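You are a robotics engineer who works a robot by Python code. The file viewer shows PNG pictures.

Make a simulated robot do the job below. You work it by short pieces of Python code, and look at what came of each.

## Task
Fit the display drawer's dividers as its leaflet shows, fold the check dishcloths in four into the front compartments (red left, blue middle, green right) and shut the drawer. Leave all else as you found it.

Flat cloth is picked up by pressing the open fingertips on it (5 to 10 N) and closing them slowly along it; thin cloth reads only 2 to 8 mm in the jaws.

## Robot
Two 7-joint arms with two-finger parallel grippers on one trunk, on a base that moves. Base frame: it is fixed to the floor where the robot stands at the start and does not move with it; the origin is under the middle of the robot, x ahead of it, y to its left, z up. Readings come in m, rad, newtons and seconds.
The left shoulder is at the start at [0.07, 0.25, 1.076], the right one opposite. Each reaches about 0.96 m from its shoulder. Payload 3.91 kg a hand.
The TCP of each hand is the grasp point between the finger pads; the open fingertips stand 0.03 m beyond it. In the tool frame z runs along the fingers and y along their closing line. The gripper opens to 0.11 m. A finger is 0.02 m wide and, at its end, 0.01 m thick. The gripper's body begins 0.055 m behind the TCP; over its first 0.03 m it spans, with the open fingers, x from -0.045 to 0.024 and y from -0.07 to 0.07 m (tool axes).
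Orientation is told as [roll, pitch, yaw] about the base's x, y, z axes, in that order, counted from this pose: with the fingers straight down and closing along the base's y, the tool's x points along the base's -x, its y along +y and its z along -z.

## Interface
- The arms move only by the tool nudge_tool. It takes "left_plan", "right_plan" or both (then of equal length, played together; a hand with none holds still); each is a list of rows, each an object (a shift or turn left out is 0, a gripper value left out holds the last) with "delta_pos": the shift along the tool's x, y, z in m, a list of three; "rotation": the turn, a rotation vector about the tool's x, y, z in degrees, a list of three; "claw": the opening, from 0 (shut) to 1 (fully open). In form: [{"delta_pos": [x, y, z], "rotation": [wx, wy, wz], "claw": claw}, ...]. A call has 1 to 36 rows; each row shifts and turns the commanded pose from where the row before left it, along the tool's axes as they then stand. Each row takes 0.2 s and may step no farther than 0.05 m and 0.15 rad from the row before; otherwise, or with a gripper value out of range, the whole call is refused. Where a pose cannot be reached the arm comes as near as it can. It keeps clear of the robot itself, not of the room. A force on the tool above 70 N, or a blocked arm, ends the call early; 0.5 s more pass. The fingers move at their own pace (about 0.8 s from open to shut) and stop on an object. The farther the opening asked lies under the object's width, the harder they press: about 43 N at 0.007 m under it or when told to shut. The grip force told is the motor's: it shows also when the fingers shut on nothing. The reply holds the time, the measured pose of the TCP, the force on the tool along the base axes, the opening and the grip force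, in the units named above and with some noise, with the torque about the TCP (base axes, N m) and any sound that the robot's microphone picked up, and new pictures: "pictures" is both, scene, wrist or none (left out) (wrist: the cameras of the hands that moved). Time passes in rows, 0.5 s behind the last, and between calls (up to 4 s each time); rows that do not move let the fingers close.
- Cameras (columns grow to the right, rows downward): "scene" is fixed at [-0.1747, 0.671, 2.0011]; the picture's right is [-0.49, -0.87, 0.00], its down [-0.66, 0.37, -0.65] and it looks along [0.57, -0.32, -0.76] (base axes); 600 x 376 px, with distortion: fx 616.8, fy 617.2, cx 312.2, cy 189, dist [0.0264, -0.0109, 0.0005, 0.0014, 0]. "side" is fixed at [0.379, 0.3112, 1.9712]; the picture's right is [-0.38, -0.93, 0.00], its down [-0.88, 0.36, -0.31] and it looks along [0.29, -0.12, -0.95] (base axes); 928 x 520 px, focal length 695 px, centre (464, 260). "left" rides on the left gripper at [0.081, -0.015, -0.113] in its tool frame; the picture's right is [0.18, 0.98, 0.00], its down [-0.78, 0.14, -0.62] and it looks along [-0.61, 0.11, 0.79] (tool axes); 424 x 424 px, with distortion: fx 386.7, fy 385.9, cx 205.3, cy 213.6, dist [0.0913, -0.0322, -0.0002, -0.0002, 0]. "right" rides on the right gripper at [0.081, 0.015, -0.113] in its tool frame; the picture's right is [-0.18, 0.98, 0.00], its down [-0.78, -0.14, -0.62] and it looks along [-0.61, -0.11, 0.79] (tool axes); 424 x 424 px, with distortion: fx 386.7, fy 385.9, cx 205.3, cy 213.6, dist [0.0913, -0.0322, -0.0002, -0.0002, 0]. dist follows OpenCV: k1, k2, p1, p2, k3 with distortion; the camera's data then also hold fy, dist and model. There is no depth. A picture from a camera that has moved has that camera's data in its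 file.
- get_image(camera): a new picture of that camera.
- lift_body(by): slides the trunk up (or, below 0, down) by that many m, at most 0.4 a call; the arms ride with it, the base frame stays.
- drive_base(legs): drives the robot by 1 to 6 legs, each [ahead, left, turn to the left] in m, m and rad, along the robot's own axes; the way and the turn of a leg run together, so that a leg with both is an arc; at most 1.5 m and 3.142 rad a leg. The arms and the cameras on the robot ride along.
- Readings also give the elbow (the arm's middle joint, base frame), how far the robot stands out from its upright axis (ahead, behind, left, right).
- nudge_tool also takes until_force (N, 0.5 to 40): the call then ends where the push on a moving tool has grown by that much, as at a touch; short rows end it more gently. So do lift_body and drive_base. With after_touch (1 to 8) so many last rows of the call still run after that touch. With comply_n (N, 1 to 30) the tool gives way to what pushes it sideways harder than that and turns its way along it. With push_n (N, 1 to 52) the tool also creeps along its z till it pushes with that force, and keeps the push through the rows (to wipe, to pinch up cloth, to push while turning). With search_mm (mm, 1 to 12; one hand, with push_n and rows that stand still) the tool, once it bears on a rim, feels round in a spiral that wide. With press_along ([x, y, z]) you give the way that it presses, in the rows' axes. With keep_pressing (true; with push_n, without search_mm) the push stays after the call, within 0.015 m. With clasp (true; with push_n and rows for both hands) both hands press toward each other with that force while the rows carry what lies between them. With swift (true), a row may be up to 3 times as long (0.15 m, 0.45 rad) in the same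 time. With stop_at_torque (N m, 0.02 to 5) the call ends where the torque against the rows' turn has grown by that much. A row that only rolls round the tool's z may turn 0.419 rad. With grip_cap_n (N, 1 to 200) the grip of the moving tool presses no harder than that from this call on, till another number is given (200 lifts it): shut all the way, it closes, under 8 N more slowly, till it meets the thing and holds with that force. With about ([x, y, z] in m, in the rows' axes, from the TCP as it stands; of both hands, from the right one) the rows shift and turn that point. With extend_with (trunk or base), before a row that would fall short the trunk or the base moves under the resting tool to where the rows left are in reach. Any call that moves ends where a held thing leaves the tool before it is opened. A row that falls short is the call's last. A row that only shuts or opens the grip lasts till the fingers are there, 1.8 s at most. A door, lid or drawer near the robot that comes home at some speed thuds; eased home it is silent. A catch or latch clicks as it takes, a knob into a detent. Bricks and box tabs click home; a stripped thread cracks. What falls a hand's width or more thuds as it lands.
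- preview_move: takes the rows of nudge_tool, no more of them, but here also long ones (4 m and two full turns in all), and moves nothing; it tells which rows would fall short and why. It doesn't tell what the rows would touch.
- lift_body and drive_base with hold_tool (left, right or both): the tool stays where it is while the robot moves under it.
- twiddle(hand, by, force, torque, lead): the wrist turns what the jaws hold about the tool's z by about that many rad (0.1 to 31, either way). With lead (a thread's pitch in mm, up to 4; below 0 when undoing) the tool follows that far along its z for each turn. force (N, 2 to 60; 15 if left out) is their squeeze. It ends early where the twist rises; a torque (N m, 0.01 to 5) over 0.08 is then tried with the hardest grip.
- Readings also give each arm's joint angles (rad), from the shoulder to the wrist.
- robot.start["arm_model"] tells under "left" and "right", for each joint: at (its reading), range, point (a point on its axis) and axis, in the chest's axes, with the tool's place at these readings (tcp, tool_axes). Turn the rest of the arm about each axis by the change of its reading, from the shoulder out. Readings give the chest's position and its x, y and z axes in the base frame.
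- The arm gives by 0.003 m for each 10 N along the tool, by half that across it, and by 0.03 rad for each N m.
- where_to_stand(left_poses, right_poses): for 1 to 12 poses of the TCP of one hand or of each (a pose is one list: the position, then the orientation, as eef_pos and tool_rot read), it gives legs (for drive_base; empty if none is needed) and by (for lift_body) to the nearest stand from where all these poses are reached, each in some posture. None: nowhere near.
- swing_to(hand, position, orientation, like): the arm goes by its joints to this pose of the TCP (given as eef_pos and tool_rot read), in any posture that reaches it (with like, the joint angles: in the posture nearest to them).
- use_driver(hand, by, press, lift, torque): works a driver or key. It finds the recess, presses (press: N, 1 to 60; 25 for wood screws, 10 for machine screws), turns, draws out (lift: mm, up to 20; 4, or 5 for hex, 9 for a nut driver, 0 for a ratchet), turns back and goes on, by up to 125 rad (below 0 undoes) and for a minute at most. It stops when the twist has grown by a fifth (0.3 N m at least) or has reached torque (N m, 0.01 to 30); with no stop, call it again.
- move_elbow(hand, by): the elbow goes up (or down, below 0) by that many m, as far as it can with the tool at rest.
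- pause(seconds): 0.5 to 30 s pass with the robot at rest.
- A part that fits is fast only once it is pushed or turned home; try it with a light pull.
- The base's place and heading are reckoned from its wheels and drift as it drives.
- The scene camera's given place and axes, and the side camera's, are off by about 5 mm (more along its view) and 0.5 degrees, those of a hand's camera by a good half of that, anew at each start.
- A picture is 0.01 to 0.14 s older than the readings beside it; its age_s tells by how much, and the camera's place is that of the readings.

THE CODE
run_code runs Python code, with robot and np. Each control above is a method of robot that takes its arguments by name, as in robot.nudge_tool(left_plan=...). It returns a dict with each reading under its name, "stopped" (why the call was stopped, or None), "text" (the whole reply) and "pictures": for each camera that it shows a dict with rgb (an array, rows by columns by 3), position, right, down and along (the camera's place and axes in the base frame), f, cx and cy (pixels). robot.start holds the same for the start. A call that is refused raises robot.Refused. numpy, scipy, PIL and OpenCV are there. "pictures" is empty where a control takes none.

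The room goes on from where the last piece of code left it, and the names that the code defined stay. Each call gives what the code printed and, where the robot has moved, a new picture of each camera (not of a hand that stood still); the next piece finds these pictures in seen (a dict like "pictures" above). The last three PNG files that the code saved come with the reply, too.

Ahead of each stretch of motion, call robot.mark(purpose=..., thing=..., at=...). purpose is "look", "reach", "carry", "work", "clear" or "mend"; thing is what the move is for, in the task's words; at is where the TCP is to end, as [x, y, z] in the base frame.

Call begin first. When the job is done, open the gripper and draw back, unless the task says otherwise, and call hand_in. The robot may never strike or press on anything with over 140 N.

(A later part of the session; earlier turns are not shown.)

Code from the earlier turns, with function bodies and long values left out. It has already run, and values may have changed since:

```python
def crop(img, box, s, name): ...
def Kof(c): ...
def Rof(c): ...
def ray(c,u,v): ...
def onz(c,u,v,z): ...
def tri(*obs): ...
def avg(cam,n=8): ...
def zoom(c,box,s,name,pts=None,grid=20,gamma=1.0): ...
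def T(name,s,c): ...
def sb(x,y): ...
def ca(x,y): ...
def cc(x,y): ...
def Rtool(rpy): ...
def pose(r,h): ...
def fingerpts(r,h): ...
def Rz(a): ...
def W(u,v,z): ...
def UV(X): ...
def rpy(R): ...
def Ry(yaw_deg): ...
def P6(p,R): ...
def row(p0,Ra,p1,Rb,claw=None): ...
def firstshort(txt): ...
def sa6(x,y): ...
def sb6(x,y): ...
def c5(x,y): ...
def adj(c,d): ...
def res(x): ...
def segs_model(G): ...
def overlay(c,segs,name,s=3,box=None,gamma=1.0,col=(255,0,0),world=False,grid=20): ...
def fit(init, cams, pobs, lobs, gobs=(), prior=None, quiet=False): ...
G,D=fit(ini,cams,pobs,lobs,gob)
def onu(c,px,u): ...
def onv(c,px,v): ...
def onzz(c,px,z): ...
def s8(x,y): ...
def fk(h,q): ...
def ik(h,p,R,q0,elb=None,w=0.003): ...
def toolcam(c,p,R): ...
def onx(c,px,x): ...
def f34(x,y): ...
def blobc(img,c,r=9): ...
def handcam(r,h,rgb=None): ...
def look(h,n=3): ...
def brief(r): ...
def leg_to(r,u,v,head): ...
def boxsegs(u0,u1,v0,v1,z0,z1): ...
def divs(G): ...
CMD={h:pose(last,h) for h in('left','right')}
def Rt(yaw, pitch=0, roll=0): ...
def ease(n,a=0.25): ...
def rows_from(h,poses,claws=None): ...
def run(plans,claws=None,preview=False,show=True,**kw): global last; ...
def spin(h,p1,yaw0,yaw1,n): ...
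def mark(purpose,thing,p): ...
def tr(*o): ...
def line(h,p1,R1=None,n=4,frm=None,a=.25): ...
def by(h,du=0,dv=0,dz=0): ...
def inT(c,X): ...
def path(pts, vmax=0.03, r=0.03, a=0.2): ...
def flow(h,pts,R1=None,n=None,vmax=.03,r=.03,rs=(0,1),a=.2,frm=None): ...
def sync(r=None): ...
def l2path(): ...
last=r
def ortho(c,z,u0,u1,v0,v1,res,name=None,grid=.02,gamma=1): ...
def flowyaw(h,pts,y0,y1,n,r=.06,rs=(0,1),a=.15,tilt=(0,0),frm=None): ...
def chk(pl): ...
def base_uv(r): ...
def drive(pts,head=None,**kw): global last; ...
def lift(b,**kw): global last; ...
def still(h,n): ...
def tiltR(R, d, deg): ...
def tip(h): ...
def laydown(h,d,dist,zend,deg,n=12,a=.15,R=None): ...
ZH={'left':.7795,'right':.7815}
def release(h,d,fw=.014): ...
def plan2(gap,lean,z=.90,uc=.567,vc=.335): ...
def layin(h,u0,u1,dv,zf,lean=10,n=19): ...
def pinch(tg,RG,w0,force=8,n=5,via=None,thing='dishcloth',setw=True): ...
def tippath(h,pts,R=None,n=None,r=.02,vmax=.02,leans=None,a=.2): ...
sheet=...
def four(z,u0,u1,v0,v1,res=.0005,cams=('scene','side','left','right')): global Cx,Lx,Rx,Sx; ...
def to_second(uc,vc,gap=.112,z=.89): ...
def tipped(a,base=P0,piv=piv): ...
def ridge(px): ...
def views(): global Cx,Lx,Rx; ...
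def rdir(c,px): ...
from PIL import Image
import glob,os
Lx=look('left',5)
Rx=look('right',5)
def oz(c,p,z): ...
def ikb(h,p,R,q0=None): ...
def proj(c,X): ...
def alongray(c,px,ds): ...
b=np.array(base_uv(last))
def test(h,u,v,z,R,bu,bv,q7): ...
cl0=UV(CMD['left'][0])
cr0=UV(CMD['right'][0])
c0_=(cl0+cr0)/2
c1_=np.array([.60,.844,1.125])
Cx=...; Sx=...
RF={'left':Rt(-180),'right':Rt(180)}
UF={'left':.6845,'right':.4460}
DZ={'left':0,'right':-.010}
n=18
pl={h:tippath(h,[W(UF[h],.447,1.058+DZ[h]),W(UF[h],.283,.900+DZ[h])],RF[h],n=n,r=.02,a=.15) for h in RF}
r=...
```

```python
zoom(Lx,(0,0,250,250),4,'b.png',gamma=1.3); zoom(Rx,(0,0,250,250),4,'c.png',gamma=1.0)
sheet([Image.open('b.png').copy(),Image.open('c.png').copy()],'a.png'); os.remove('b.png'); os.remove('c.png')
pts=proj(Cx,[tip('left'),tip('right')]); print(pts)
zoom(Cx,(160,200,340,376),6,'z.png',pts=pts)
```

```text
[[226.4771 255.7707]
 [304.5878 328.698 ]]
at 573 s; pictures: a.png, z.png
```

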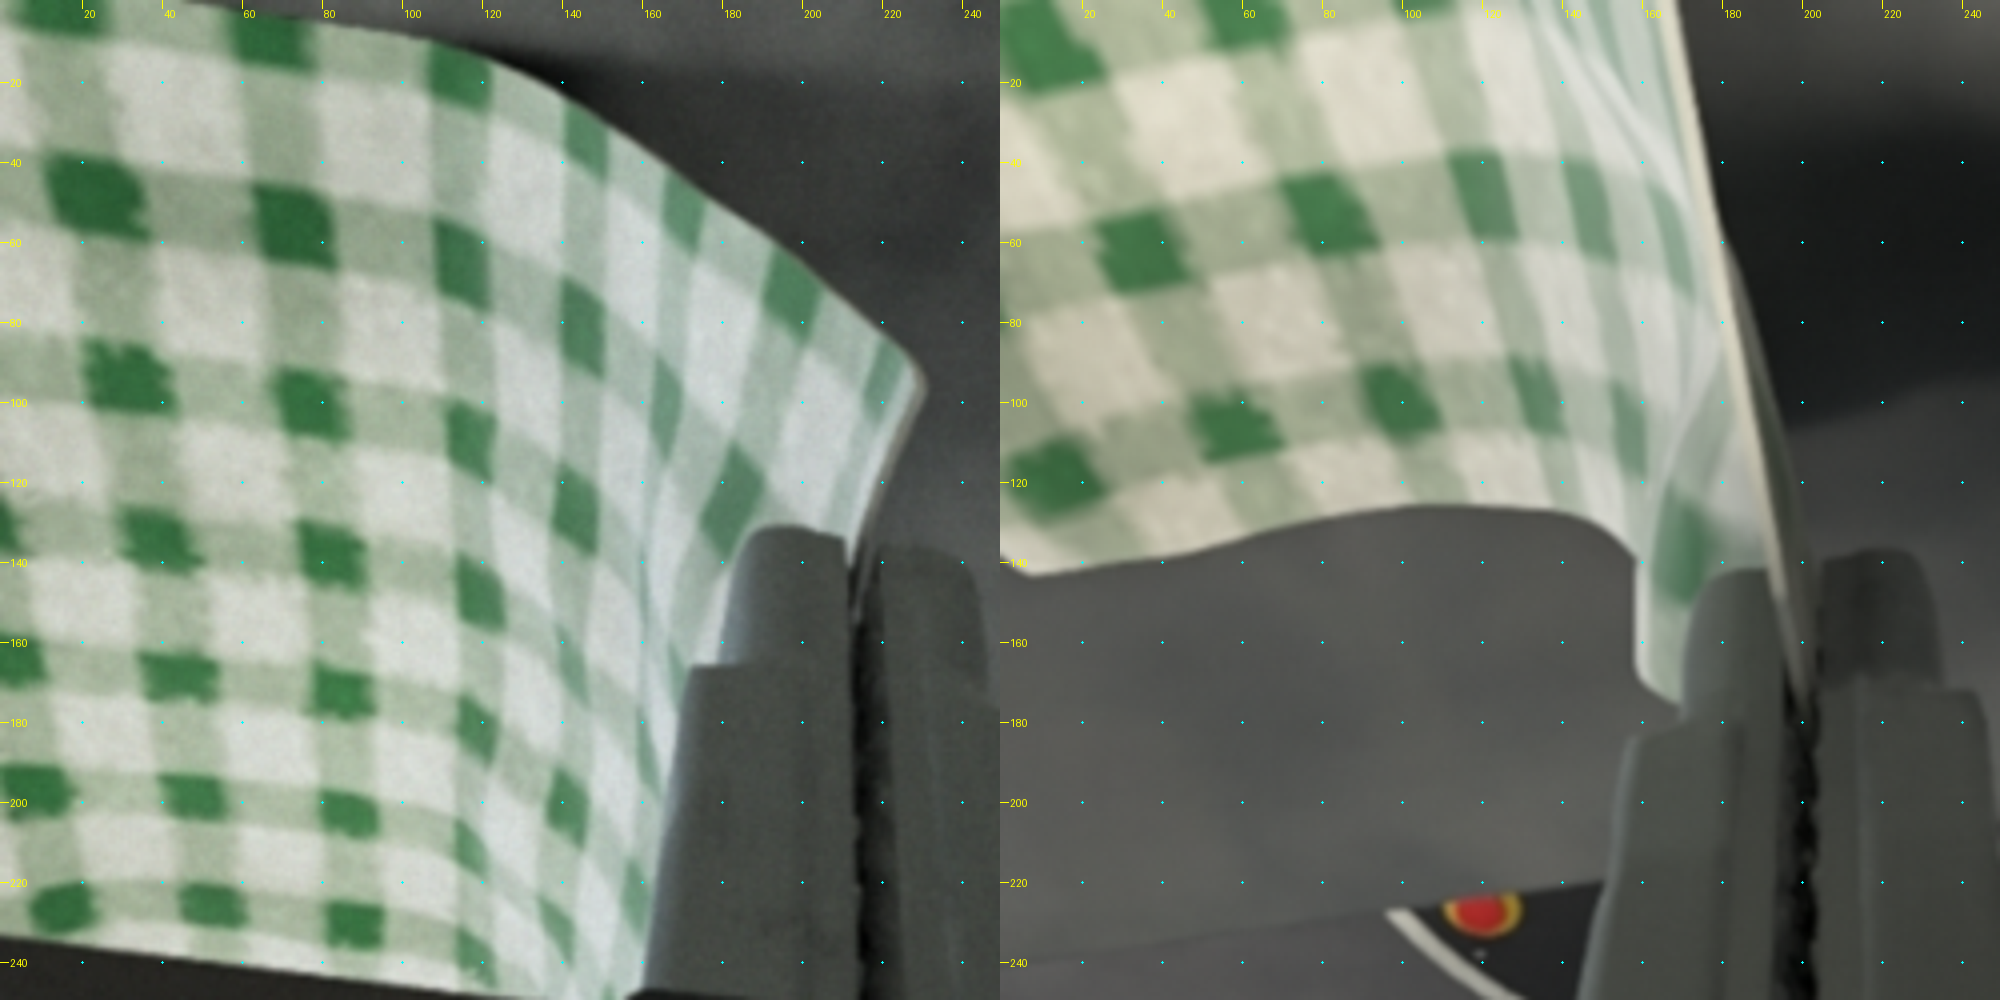

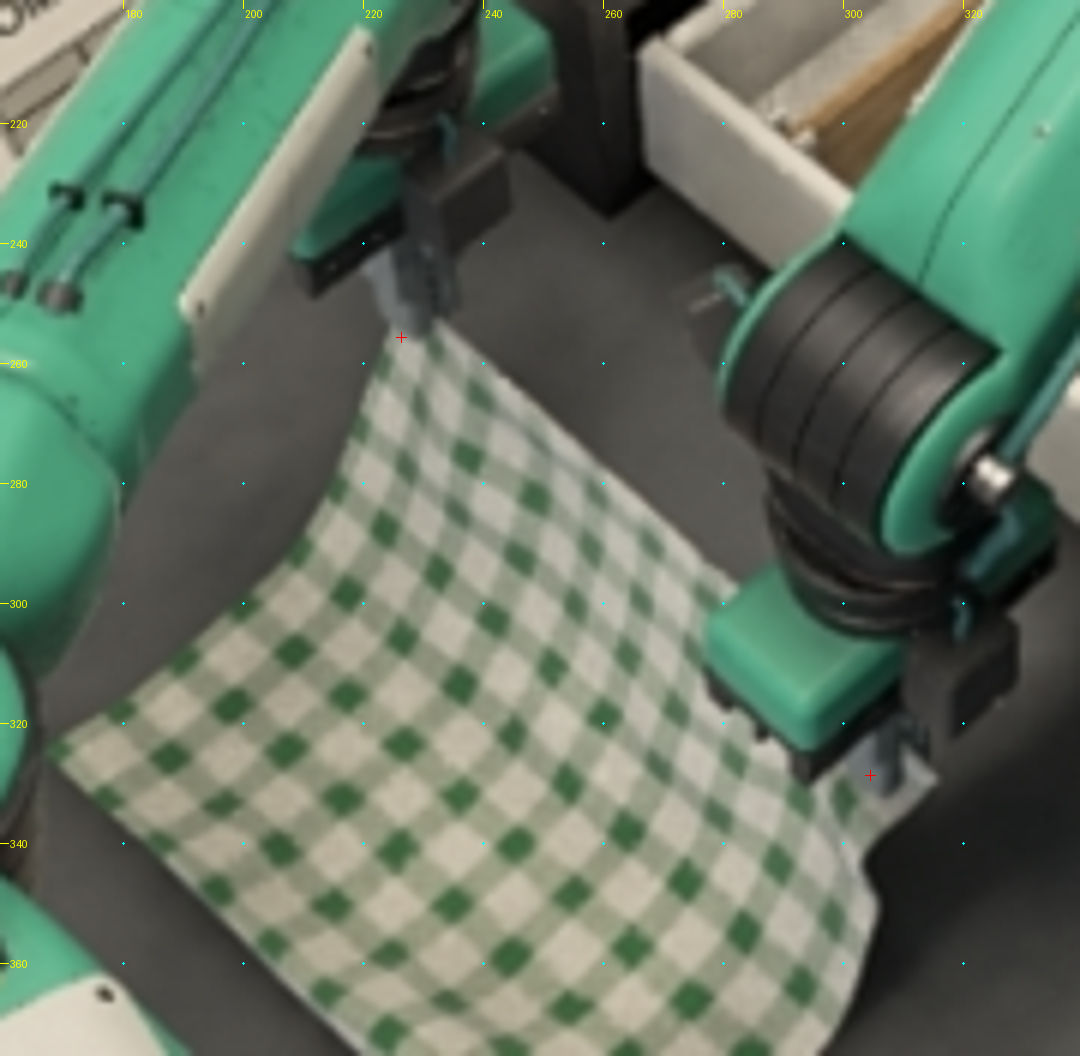

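```python
sync()
print('near top corner',onzz(Cx,(316,329),.908))
UE={'left':.6755,'right':.4375}; VE={'left':.447,'right':.422}
n=18; pl={}
for h in RF:
    t0=UV(tip(h)); zf=ZH[h]+.017; dv=VE[h]-t0[1]; du=UE[h]-t0[0]; H=t0[2]-zf
    pts=[W(t0[0]+du*a,t0[1]+dv*a,zf+H*b_) for a,b_ in((.3,.98),(.64,.72),(.88,.33),(1,0))]
    pl[h]=tippath(h,pts,tiltR(RF[h],(0,1),38),n=n,r=.02,a=.2)
chk(pl); r=run(pl,preview=True)
if 'every row is in reach' in r['text']:
    mark('work','green dishcloth',pl['left'][-1][0])
    r=run(pl,{h:[0]*n for h in pl})
    four(.785,.38,.76,.26,.52,.0006)
    im=np.hstack([Lx['rgb'],Rx['rgb']])
    Image.fromarray(im).resize((1696,848),Image.LANCZOS).save('lr.png')
```

```text
near top corner [0.4229 0.2744 0.908 ]
left 18 max step 0.0154 2.59 (8.59)
right 18 max step 0.0134 2.58 (8.59)
every row is in reach
t 576.8 stopped None
left uvz [0.6748 0.4673 0.8202] rpy [ 38.22  -0.23 179.81] F [-1.8 -0.1  0.4] T [ 0.06  0.05 -0.03] w 0.0018 g 42.6 q [ 1.2   0.56 -1.58  1.34  1.89 -0.87 -2.62]
right uvz [0.4375 0.4426 0.8229] rpy [  37.7     0.   -179.91] F [ 2.  -1.  -0.9] T [ 0.1  -0.02  0.01] w 0.0019 g 42.5 q [ 1.53 -0.26 -2.16  1.49 -1.46  1.64  1.72]
{"left joints allow a turn about the tool's z of": [0.349, -6.109], "right joints allow a turn about the tool's z of": [1.222, -4.712]}
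at 577 s; pictures: scene, right, left, side, a.png, lr.png
```

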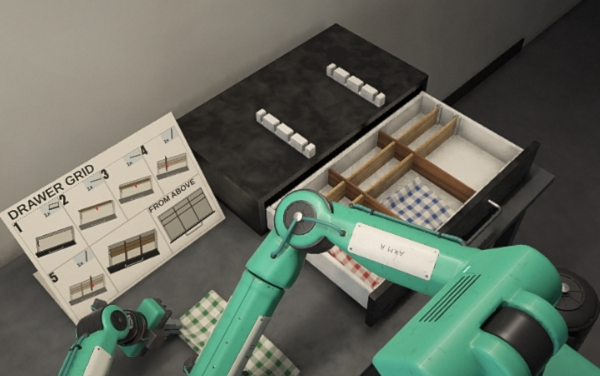

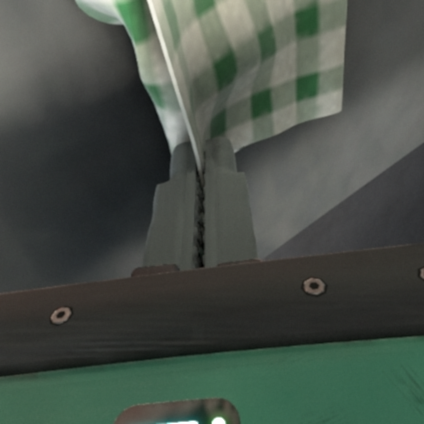

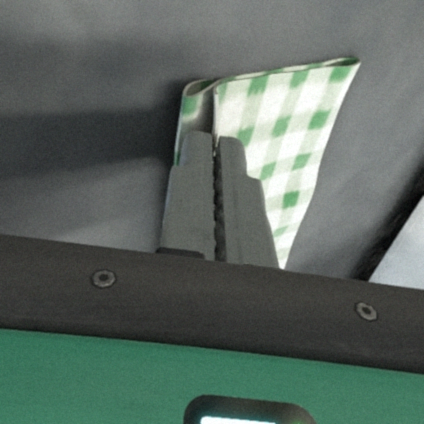

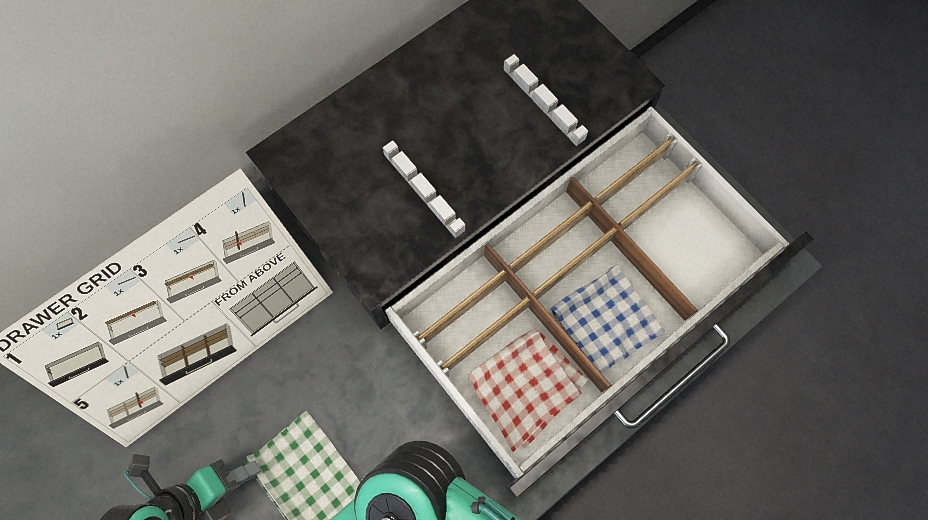

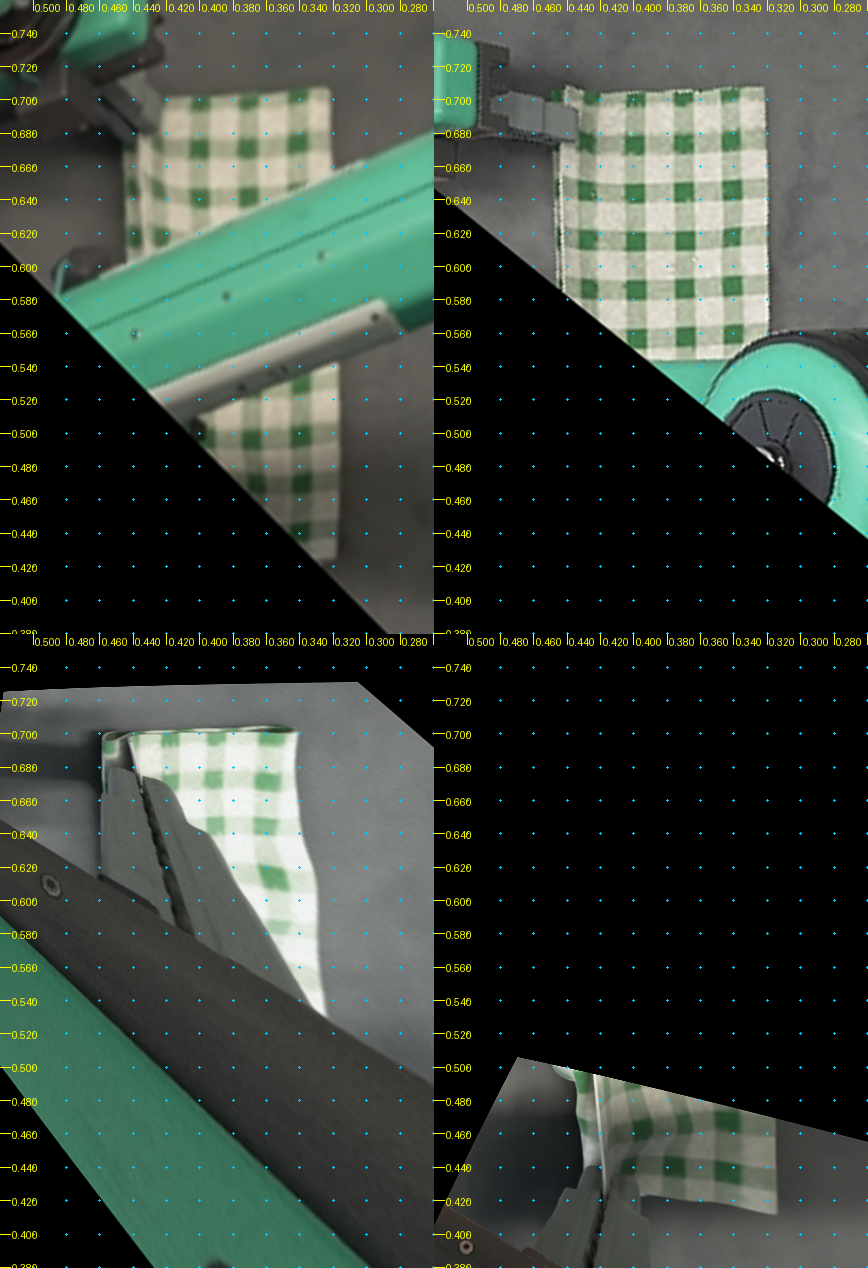

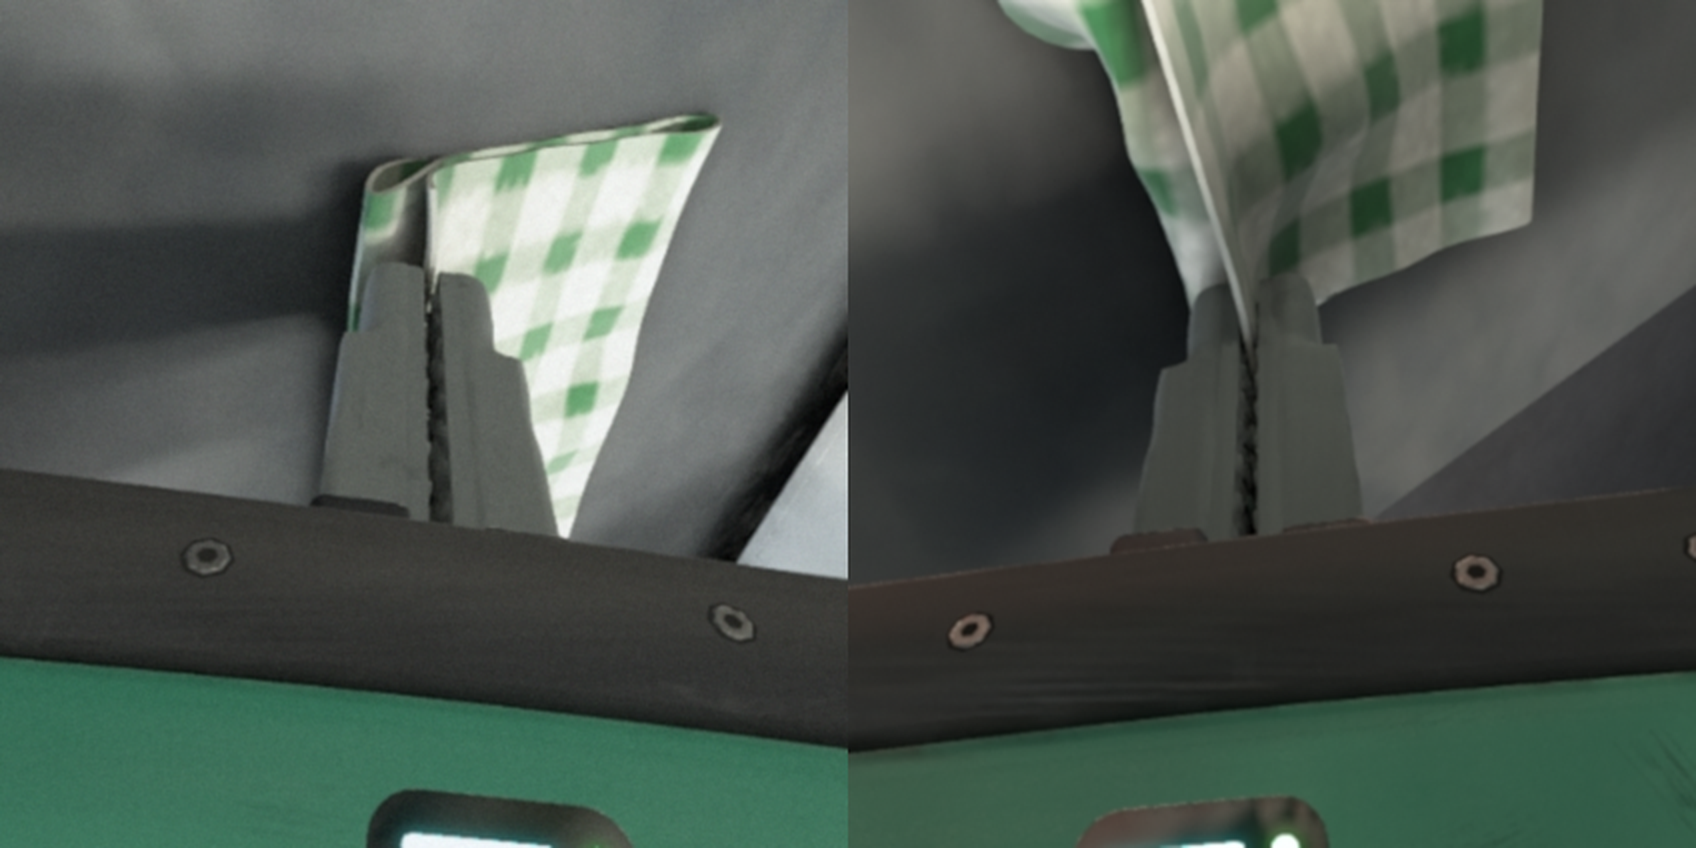

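```python
L_=look('left',10); R2_=look('right',10)
zoom(L_,(165,45,375,185),7,'z.png',gamma=1.2,grid=20); zoom(R2_,(60,0,360,190),5,'b.png',gamma=.7,grid=20)
```

```text
at 577 s; pictures: z.png, b.png
```

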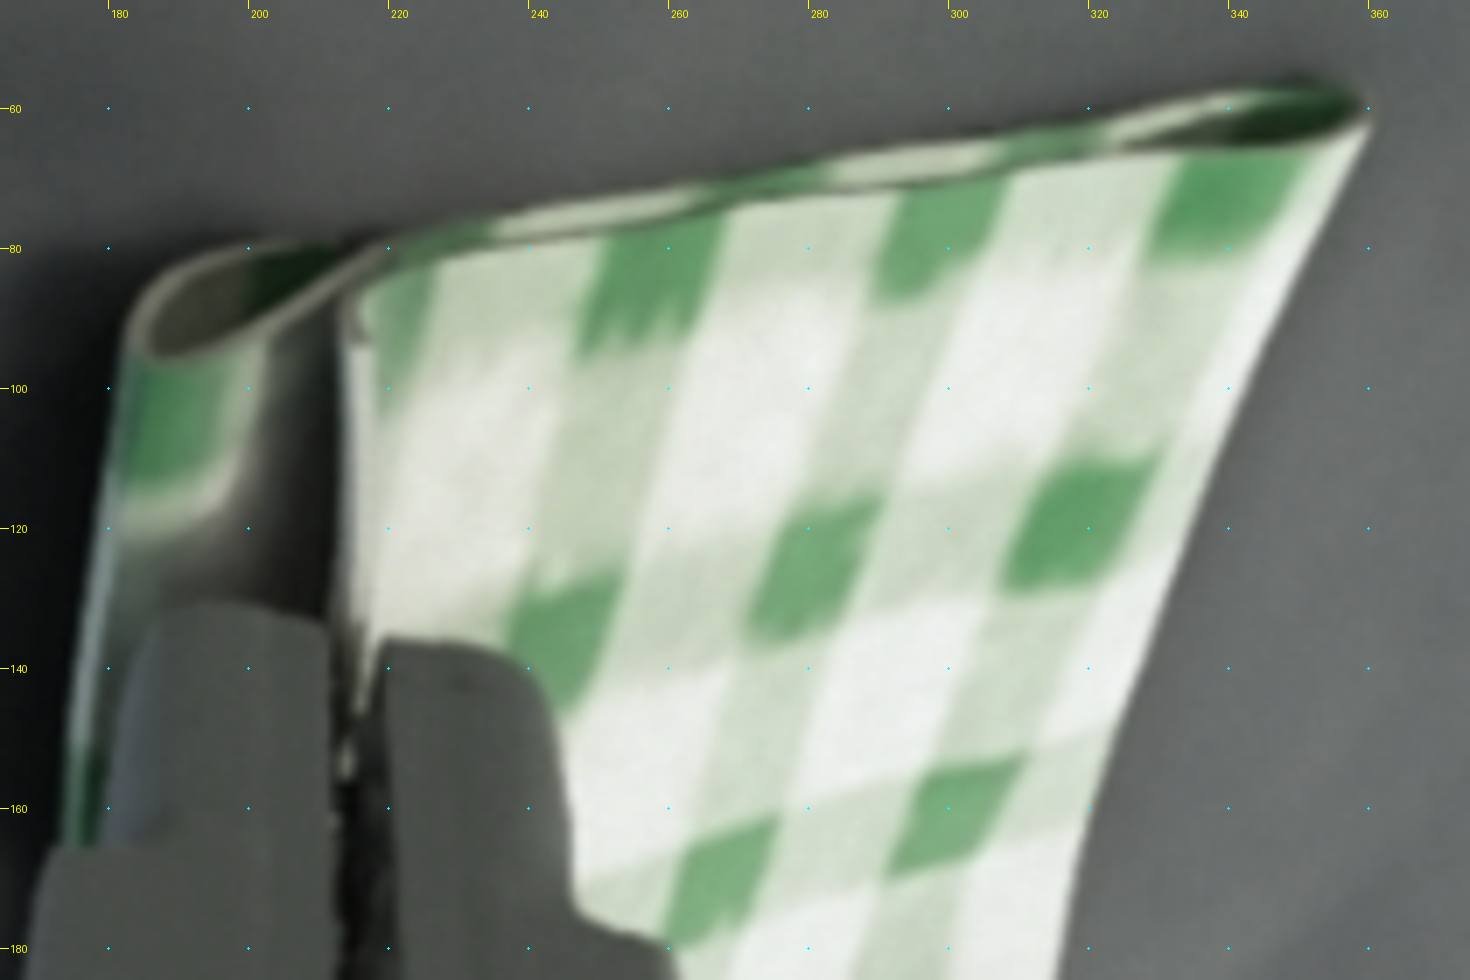

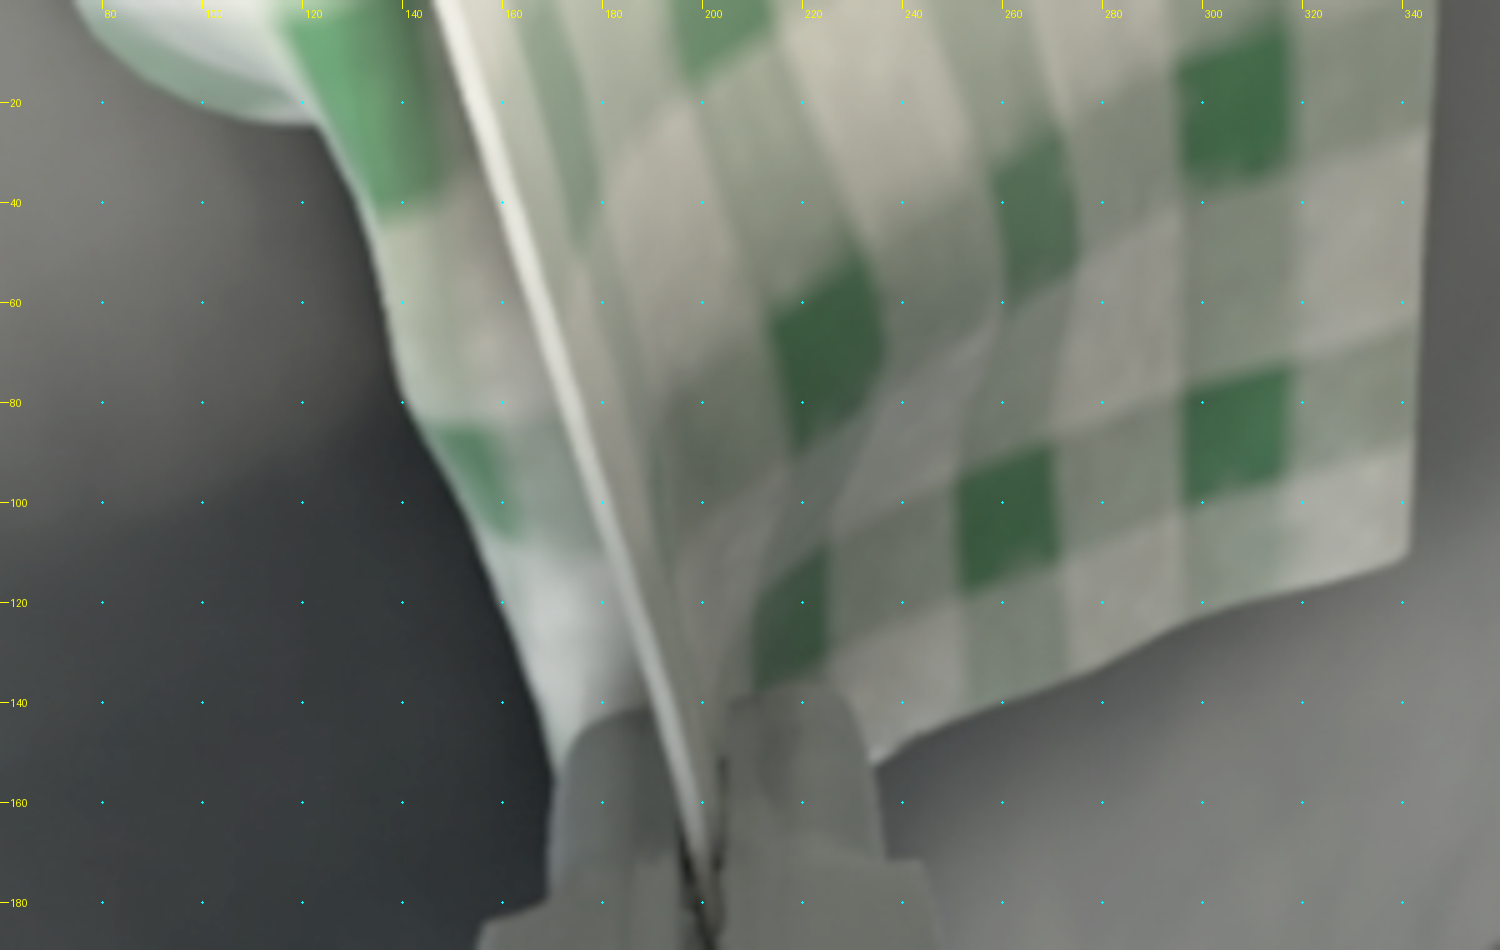

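```python
sync(); n=17; pl={}
for h in RF:
    t0=UV(tip(h))
    pl[h]=tippath(h,[W(UF[h]-.004,.40,.90+DZ[h]),W(UF[h],.40,1.0+DZ[h]),W(UF[h],.42,1.10+DZ[h])],RF[h],n=n,r=.04,a=.2)
chk(pl); r=run(pl,preview=True)
if 'every row is in reach' in r['text']:
    mark('mend','green dishcloth',pl['left'][-1][0])
    r=run(pl,{h:[0]*n for h in pl})
    Cx=adj(avg('scene',5),D['C']); Sx=adj(avg('side',5),D['S']); Lx=look('left',5); Rx=look('right',5)
    zoom(Sx,(170,400,340,520),6,'b.png',gamma=.7); zoom(Cx,(130,220,300,376),6,'c.png',gamma=.8)
    zoom(Lx,(130,0,300,150),6,'z.png'); zoom(Rx,(110,0,280,150),6,'y.png')
    sheet([Image.open(f).copy() for f in('c.png','b.png','z.png','y.png')],'a.png')
    for f in('c.png','b.png','z.png','y.png'): os.remove(f)
```

```text
left 17 max step 0.024 2.76 (8.59)
right 17 max step 0.0224 2.72 (8.59)
every row is in reach
t 581.2 stopped None
left uvz [0.6838 0.417  1.129 ] rpy [  -0.06    0.29 -179.79] F [-0.7  0.   0.1] T [-0.07  0.07  0.  ] w 0.0018 g 42.6 q [ 1.85  0.27 -1.7   1.29  1.84 -1.59 -2.13]
right uvz [0.4452 0.4184 1.1201] rpy [  0.46   0.06 179.86] F [ 0.8 -0.7 -1. ] T [ 0.02 -0.05  0.  ] w 0.0019 g 42.7 q [ 1.92  0.25 -1.61  1.94 -1.25  1.5   1.67]
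{"left joints allow a turn about the tool's z of": [0.873, -5.411], "right joints allow a turn about the tool's z of": [2.269, -4.712]}
at 584 s; pictures: scene, right, left, side
```

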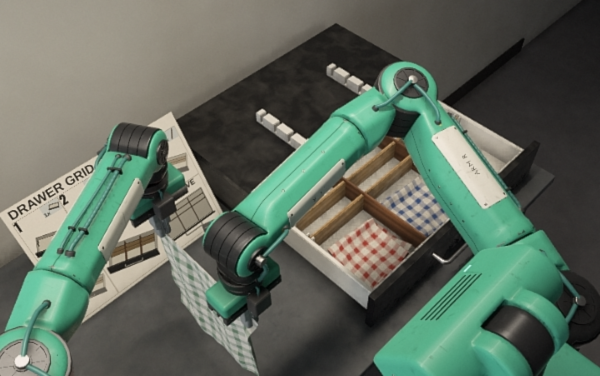

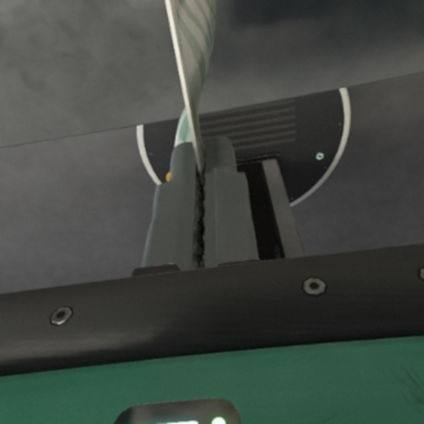

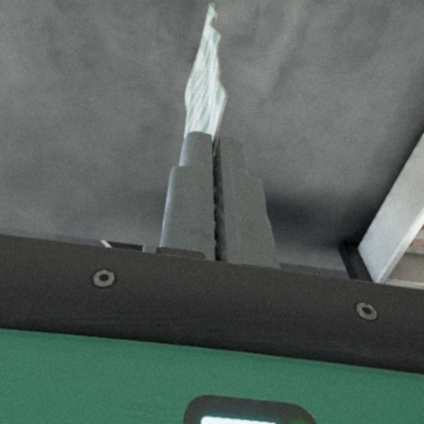

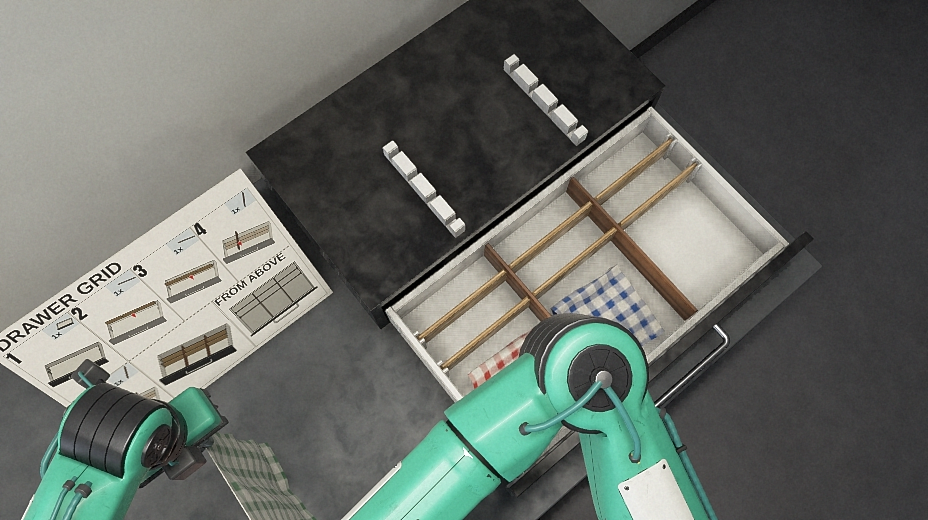

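```python
zoom(Sx,(180,410,340,520),7,'b.png',gamma=.7); zoom(Cx,(140,220,290,376),6,'c.png',gamma=.8)
print(tr((Sx,(268,446)),(Lx,(212,3))))
```

```text
(array([0.6924, 0.4081, 0.7999]), [0.0076, 0.0076])
at 584 s; pictures: b.png, c.png
```

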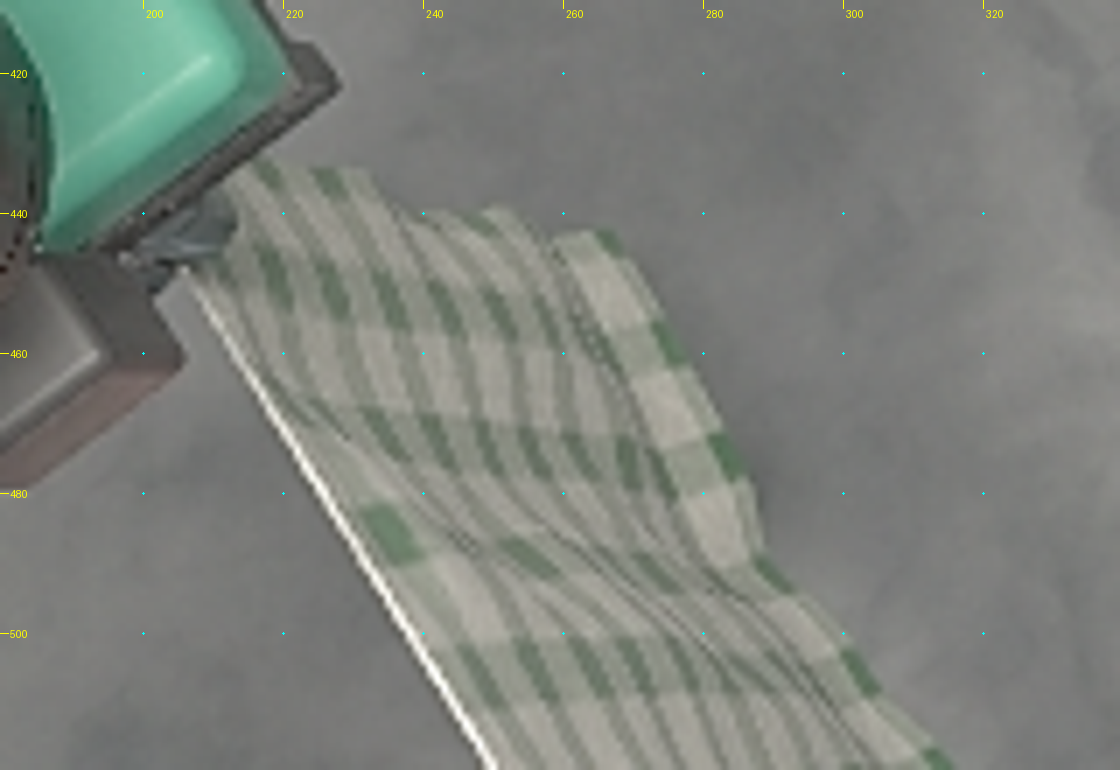

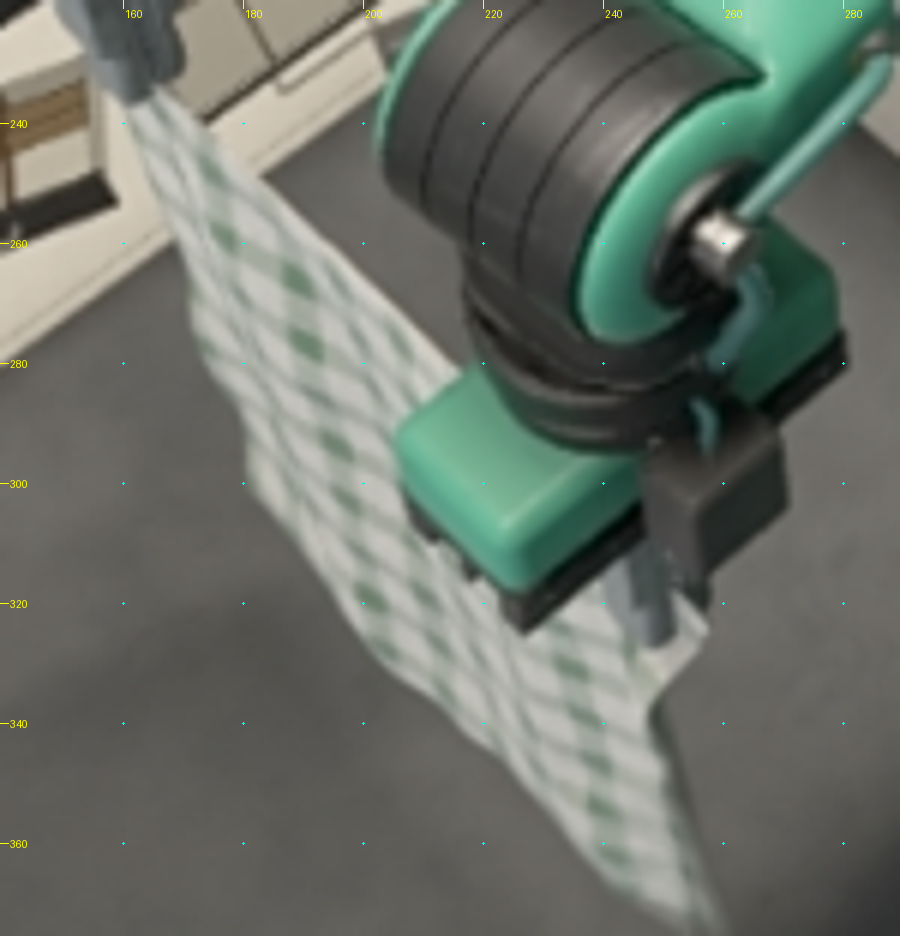

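```python
sync(); n=19
pl={h:tippath(h,[W(UF[h],.42,1.064+DZ[h]),W(UF[h],.465,1.038+DZ[h]),W(UF[h],.595,.897+DZ[h])],RF[h],n=n,r=.02,a=.15) for h in RF}
chk(pl); r=run(pl,preview=True)
if 'every row is in reach' in r['text']:
    mark('work','green dishcloth',pl['left'][-1][0])
    r=run(pl,{h:[0]*n for h in pl})
    four(.781,.38,.76,.37,.65,.0006)
```

```text
left 19 max step 0.0169 0.02 (8.59)
right 19 max step 0.0169 0.03 (8.59)
every row is in reach
t 588.4 stopped None
left uvz [0.6839 0.5971 0.9282] rpy [  -0.11    0.   -179.79] F [-1.   0.2  0.4] T [-0.09  0.07  0.01] w 0.0018 g 42.9 q [ 1.65  0.62 -1.88  1.48  1.66 -1.31 -2.3 ]
right uvz [0.4464 0.5969 0.9181] rpy [  0.11   0.   179.98] F [ 1.2 -0.5 -0.5] T [ 0.   -0.03  0.  ] w 0.0019 g 43.0 q [ 1.62 -0.23 -1.84  1.51 -1.5   1.29  1.71]
{"left joints allow a turn about the tool's z of": [0.698, -5.236], "right joints allow a turn about the tool's z of": [1.222, -4.712]}
at 589 s; pictures: scene, right, left, side, a.png
```

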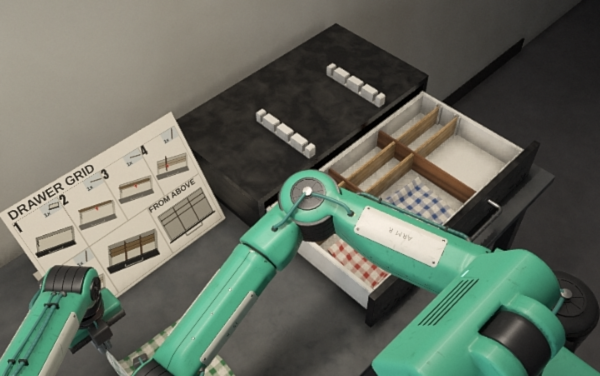

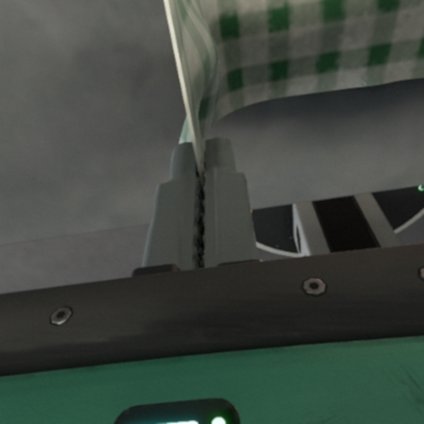

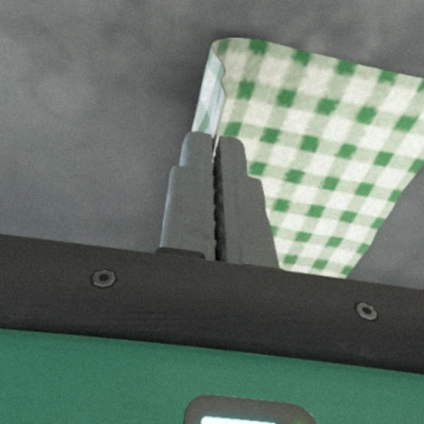

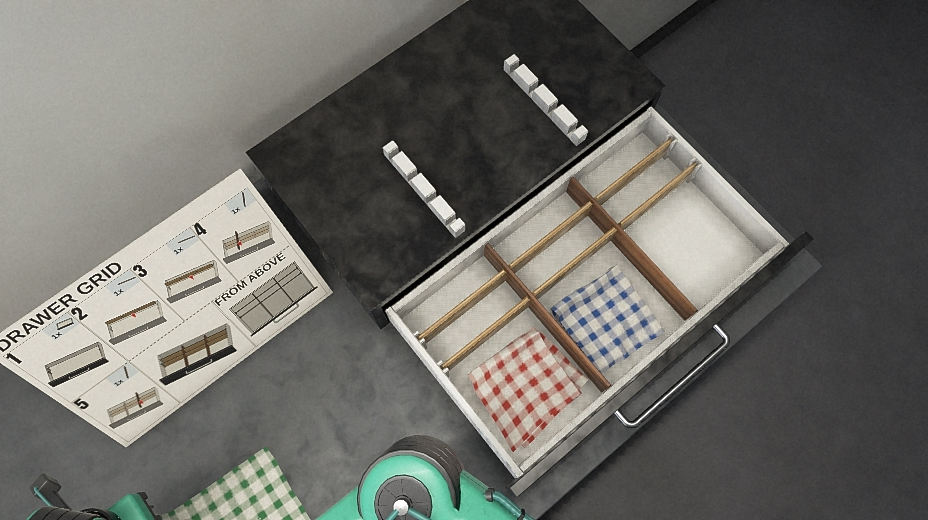

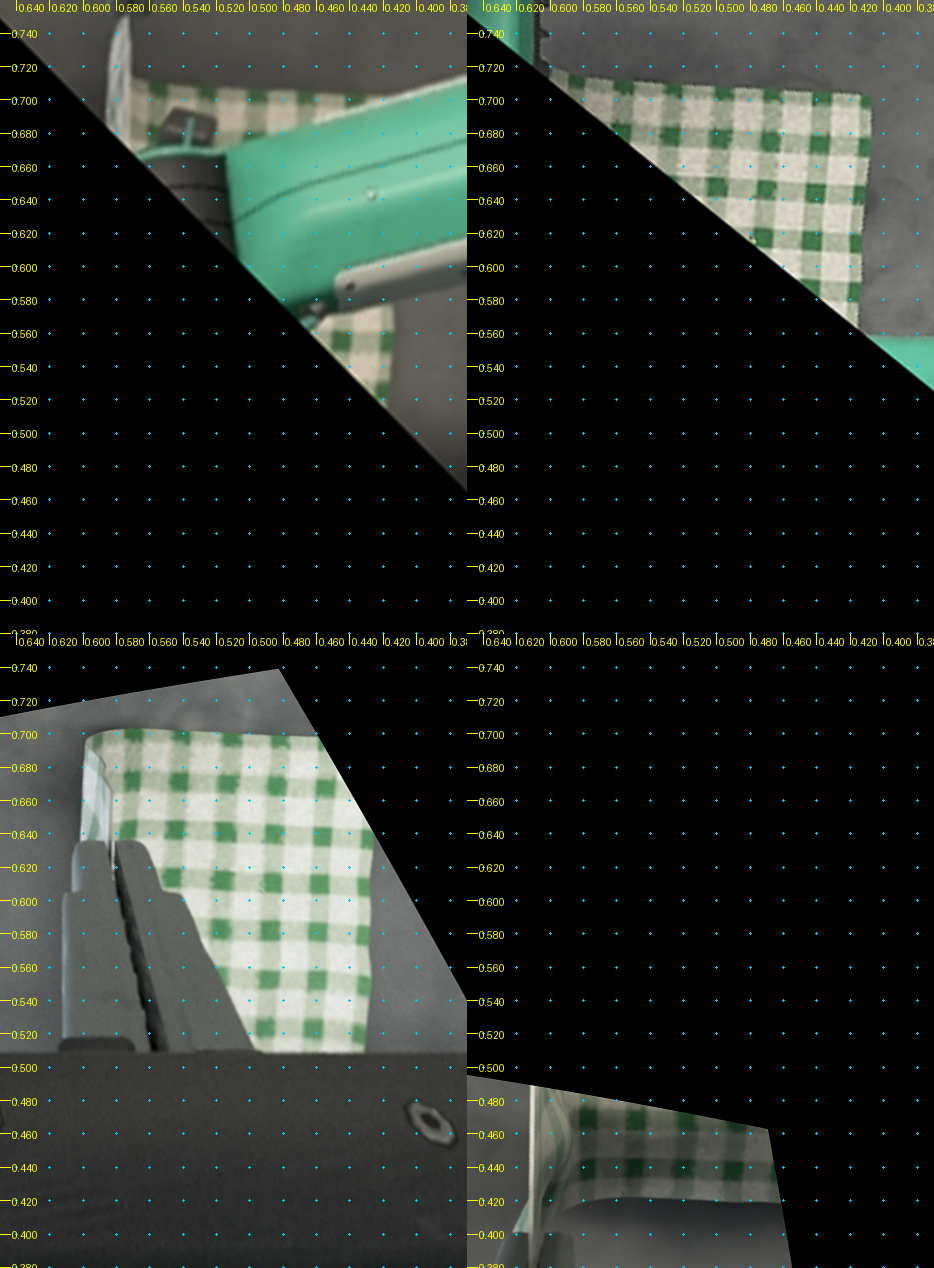

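```python
sync()
UE={'left':.6745,'right':.4365}; VE={'left':.436,'right':.452}
n=18; pl={}
for h in RF:
    t0=UV(tip(h)); zf=ZH[h]+.016; dv=VE[h]-t0[1]; du=UE[h]-t0[0]; H=t0[2]-zf
    pts=[W(t0[0]+du*a,t0[1]+dv*a,zf+H*b_) for a,b_ in((.3,.98),(.64,.72),(.88,.33),(1,0))]
    pl[h]=tippath(h,pts,tiltR(RF[h],(0,-1),38),n=n,r=.02,a=.2)
chk(pl); r=run(pl,preview=True)
if 'every row is in reach' in r['text']:
    mark('work','green dishcloth',pl['left'][-1][0])
    r=run(pl,{h:[0]*n for h in pl})
    four(.785,.38,.76,.37,.63,.0006)
    im=np.hstack([Lx['rgb'],Rx['rgb']])
    Image.fromarray(im).resize((1696,848),Image.LANCZOS).save('lr.png')
```

```text
left 18 max step 0.0152 2.58 (8.59)
right 18 max step 0.0137 2.6 (8.59)
every row is in reach
t 593.4 stopped None
left uvz [0.6736 0.417  0.8193] rpy [-38.1   -0.4  179.98] F [-0.2 -0.   0.1] T [-0.07  0.07  0.07] w 0.0018 g 43.1 q [ 1.46 -0.12 -2.13  0.92  1.49 -1.66 -2.06]
right uvz [0.4371 0.4348 0.8191] rpy [ -38.27    0.23 -179.91] F [ 0.3  0.2 -1.3] T [ 0.01 -0.07 -0.04] w 0.0019 g 42.4 q [ 1.32  0.46 -1.94  1.99 -2.09  0.58  1.69]
{"left joints allow a turn about the tool's z of": [0.873, -5.061], "right joints allow a turn about the tool's z of": [2.269, -5.76]}
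at 593 s; pictures: scene, right, left, side, a.png, lr.png
```

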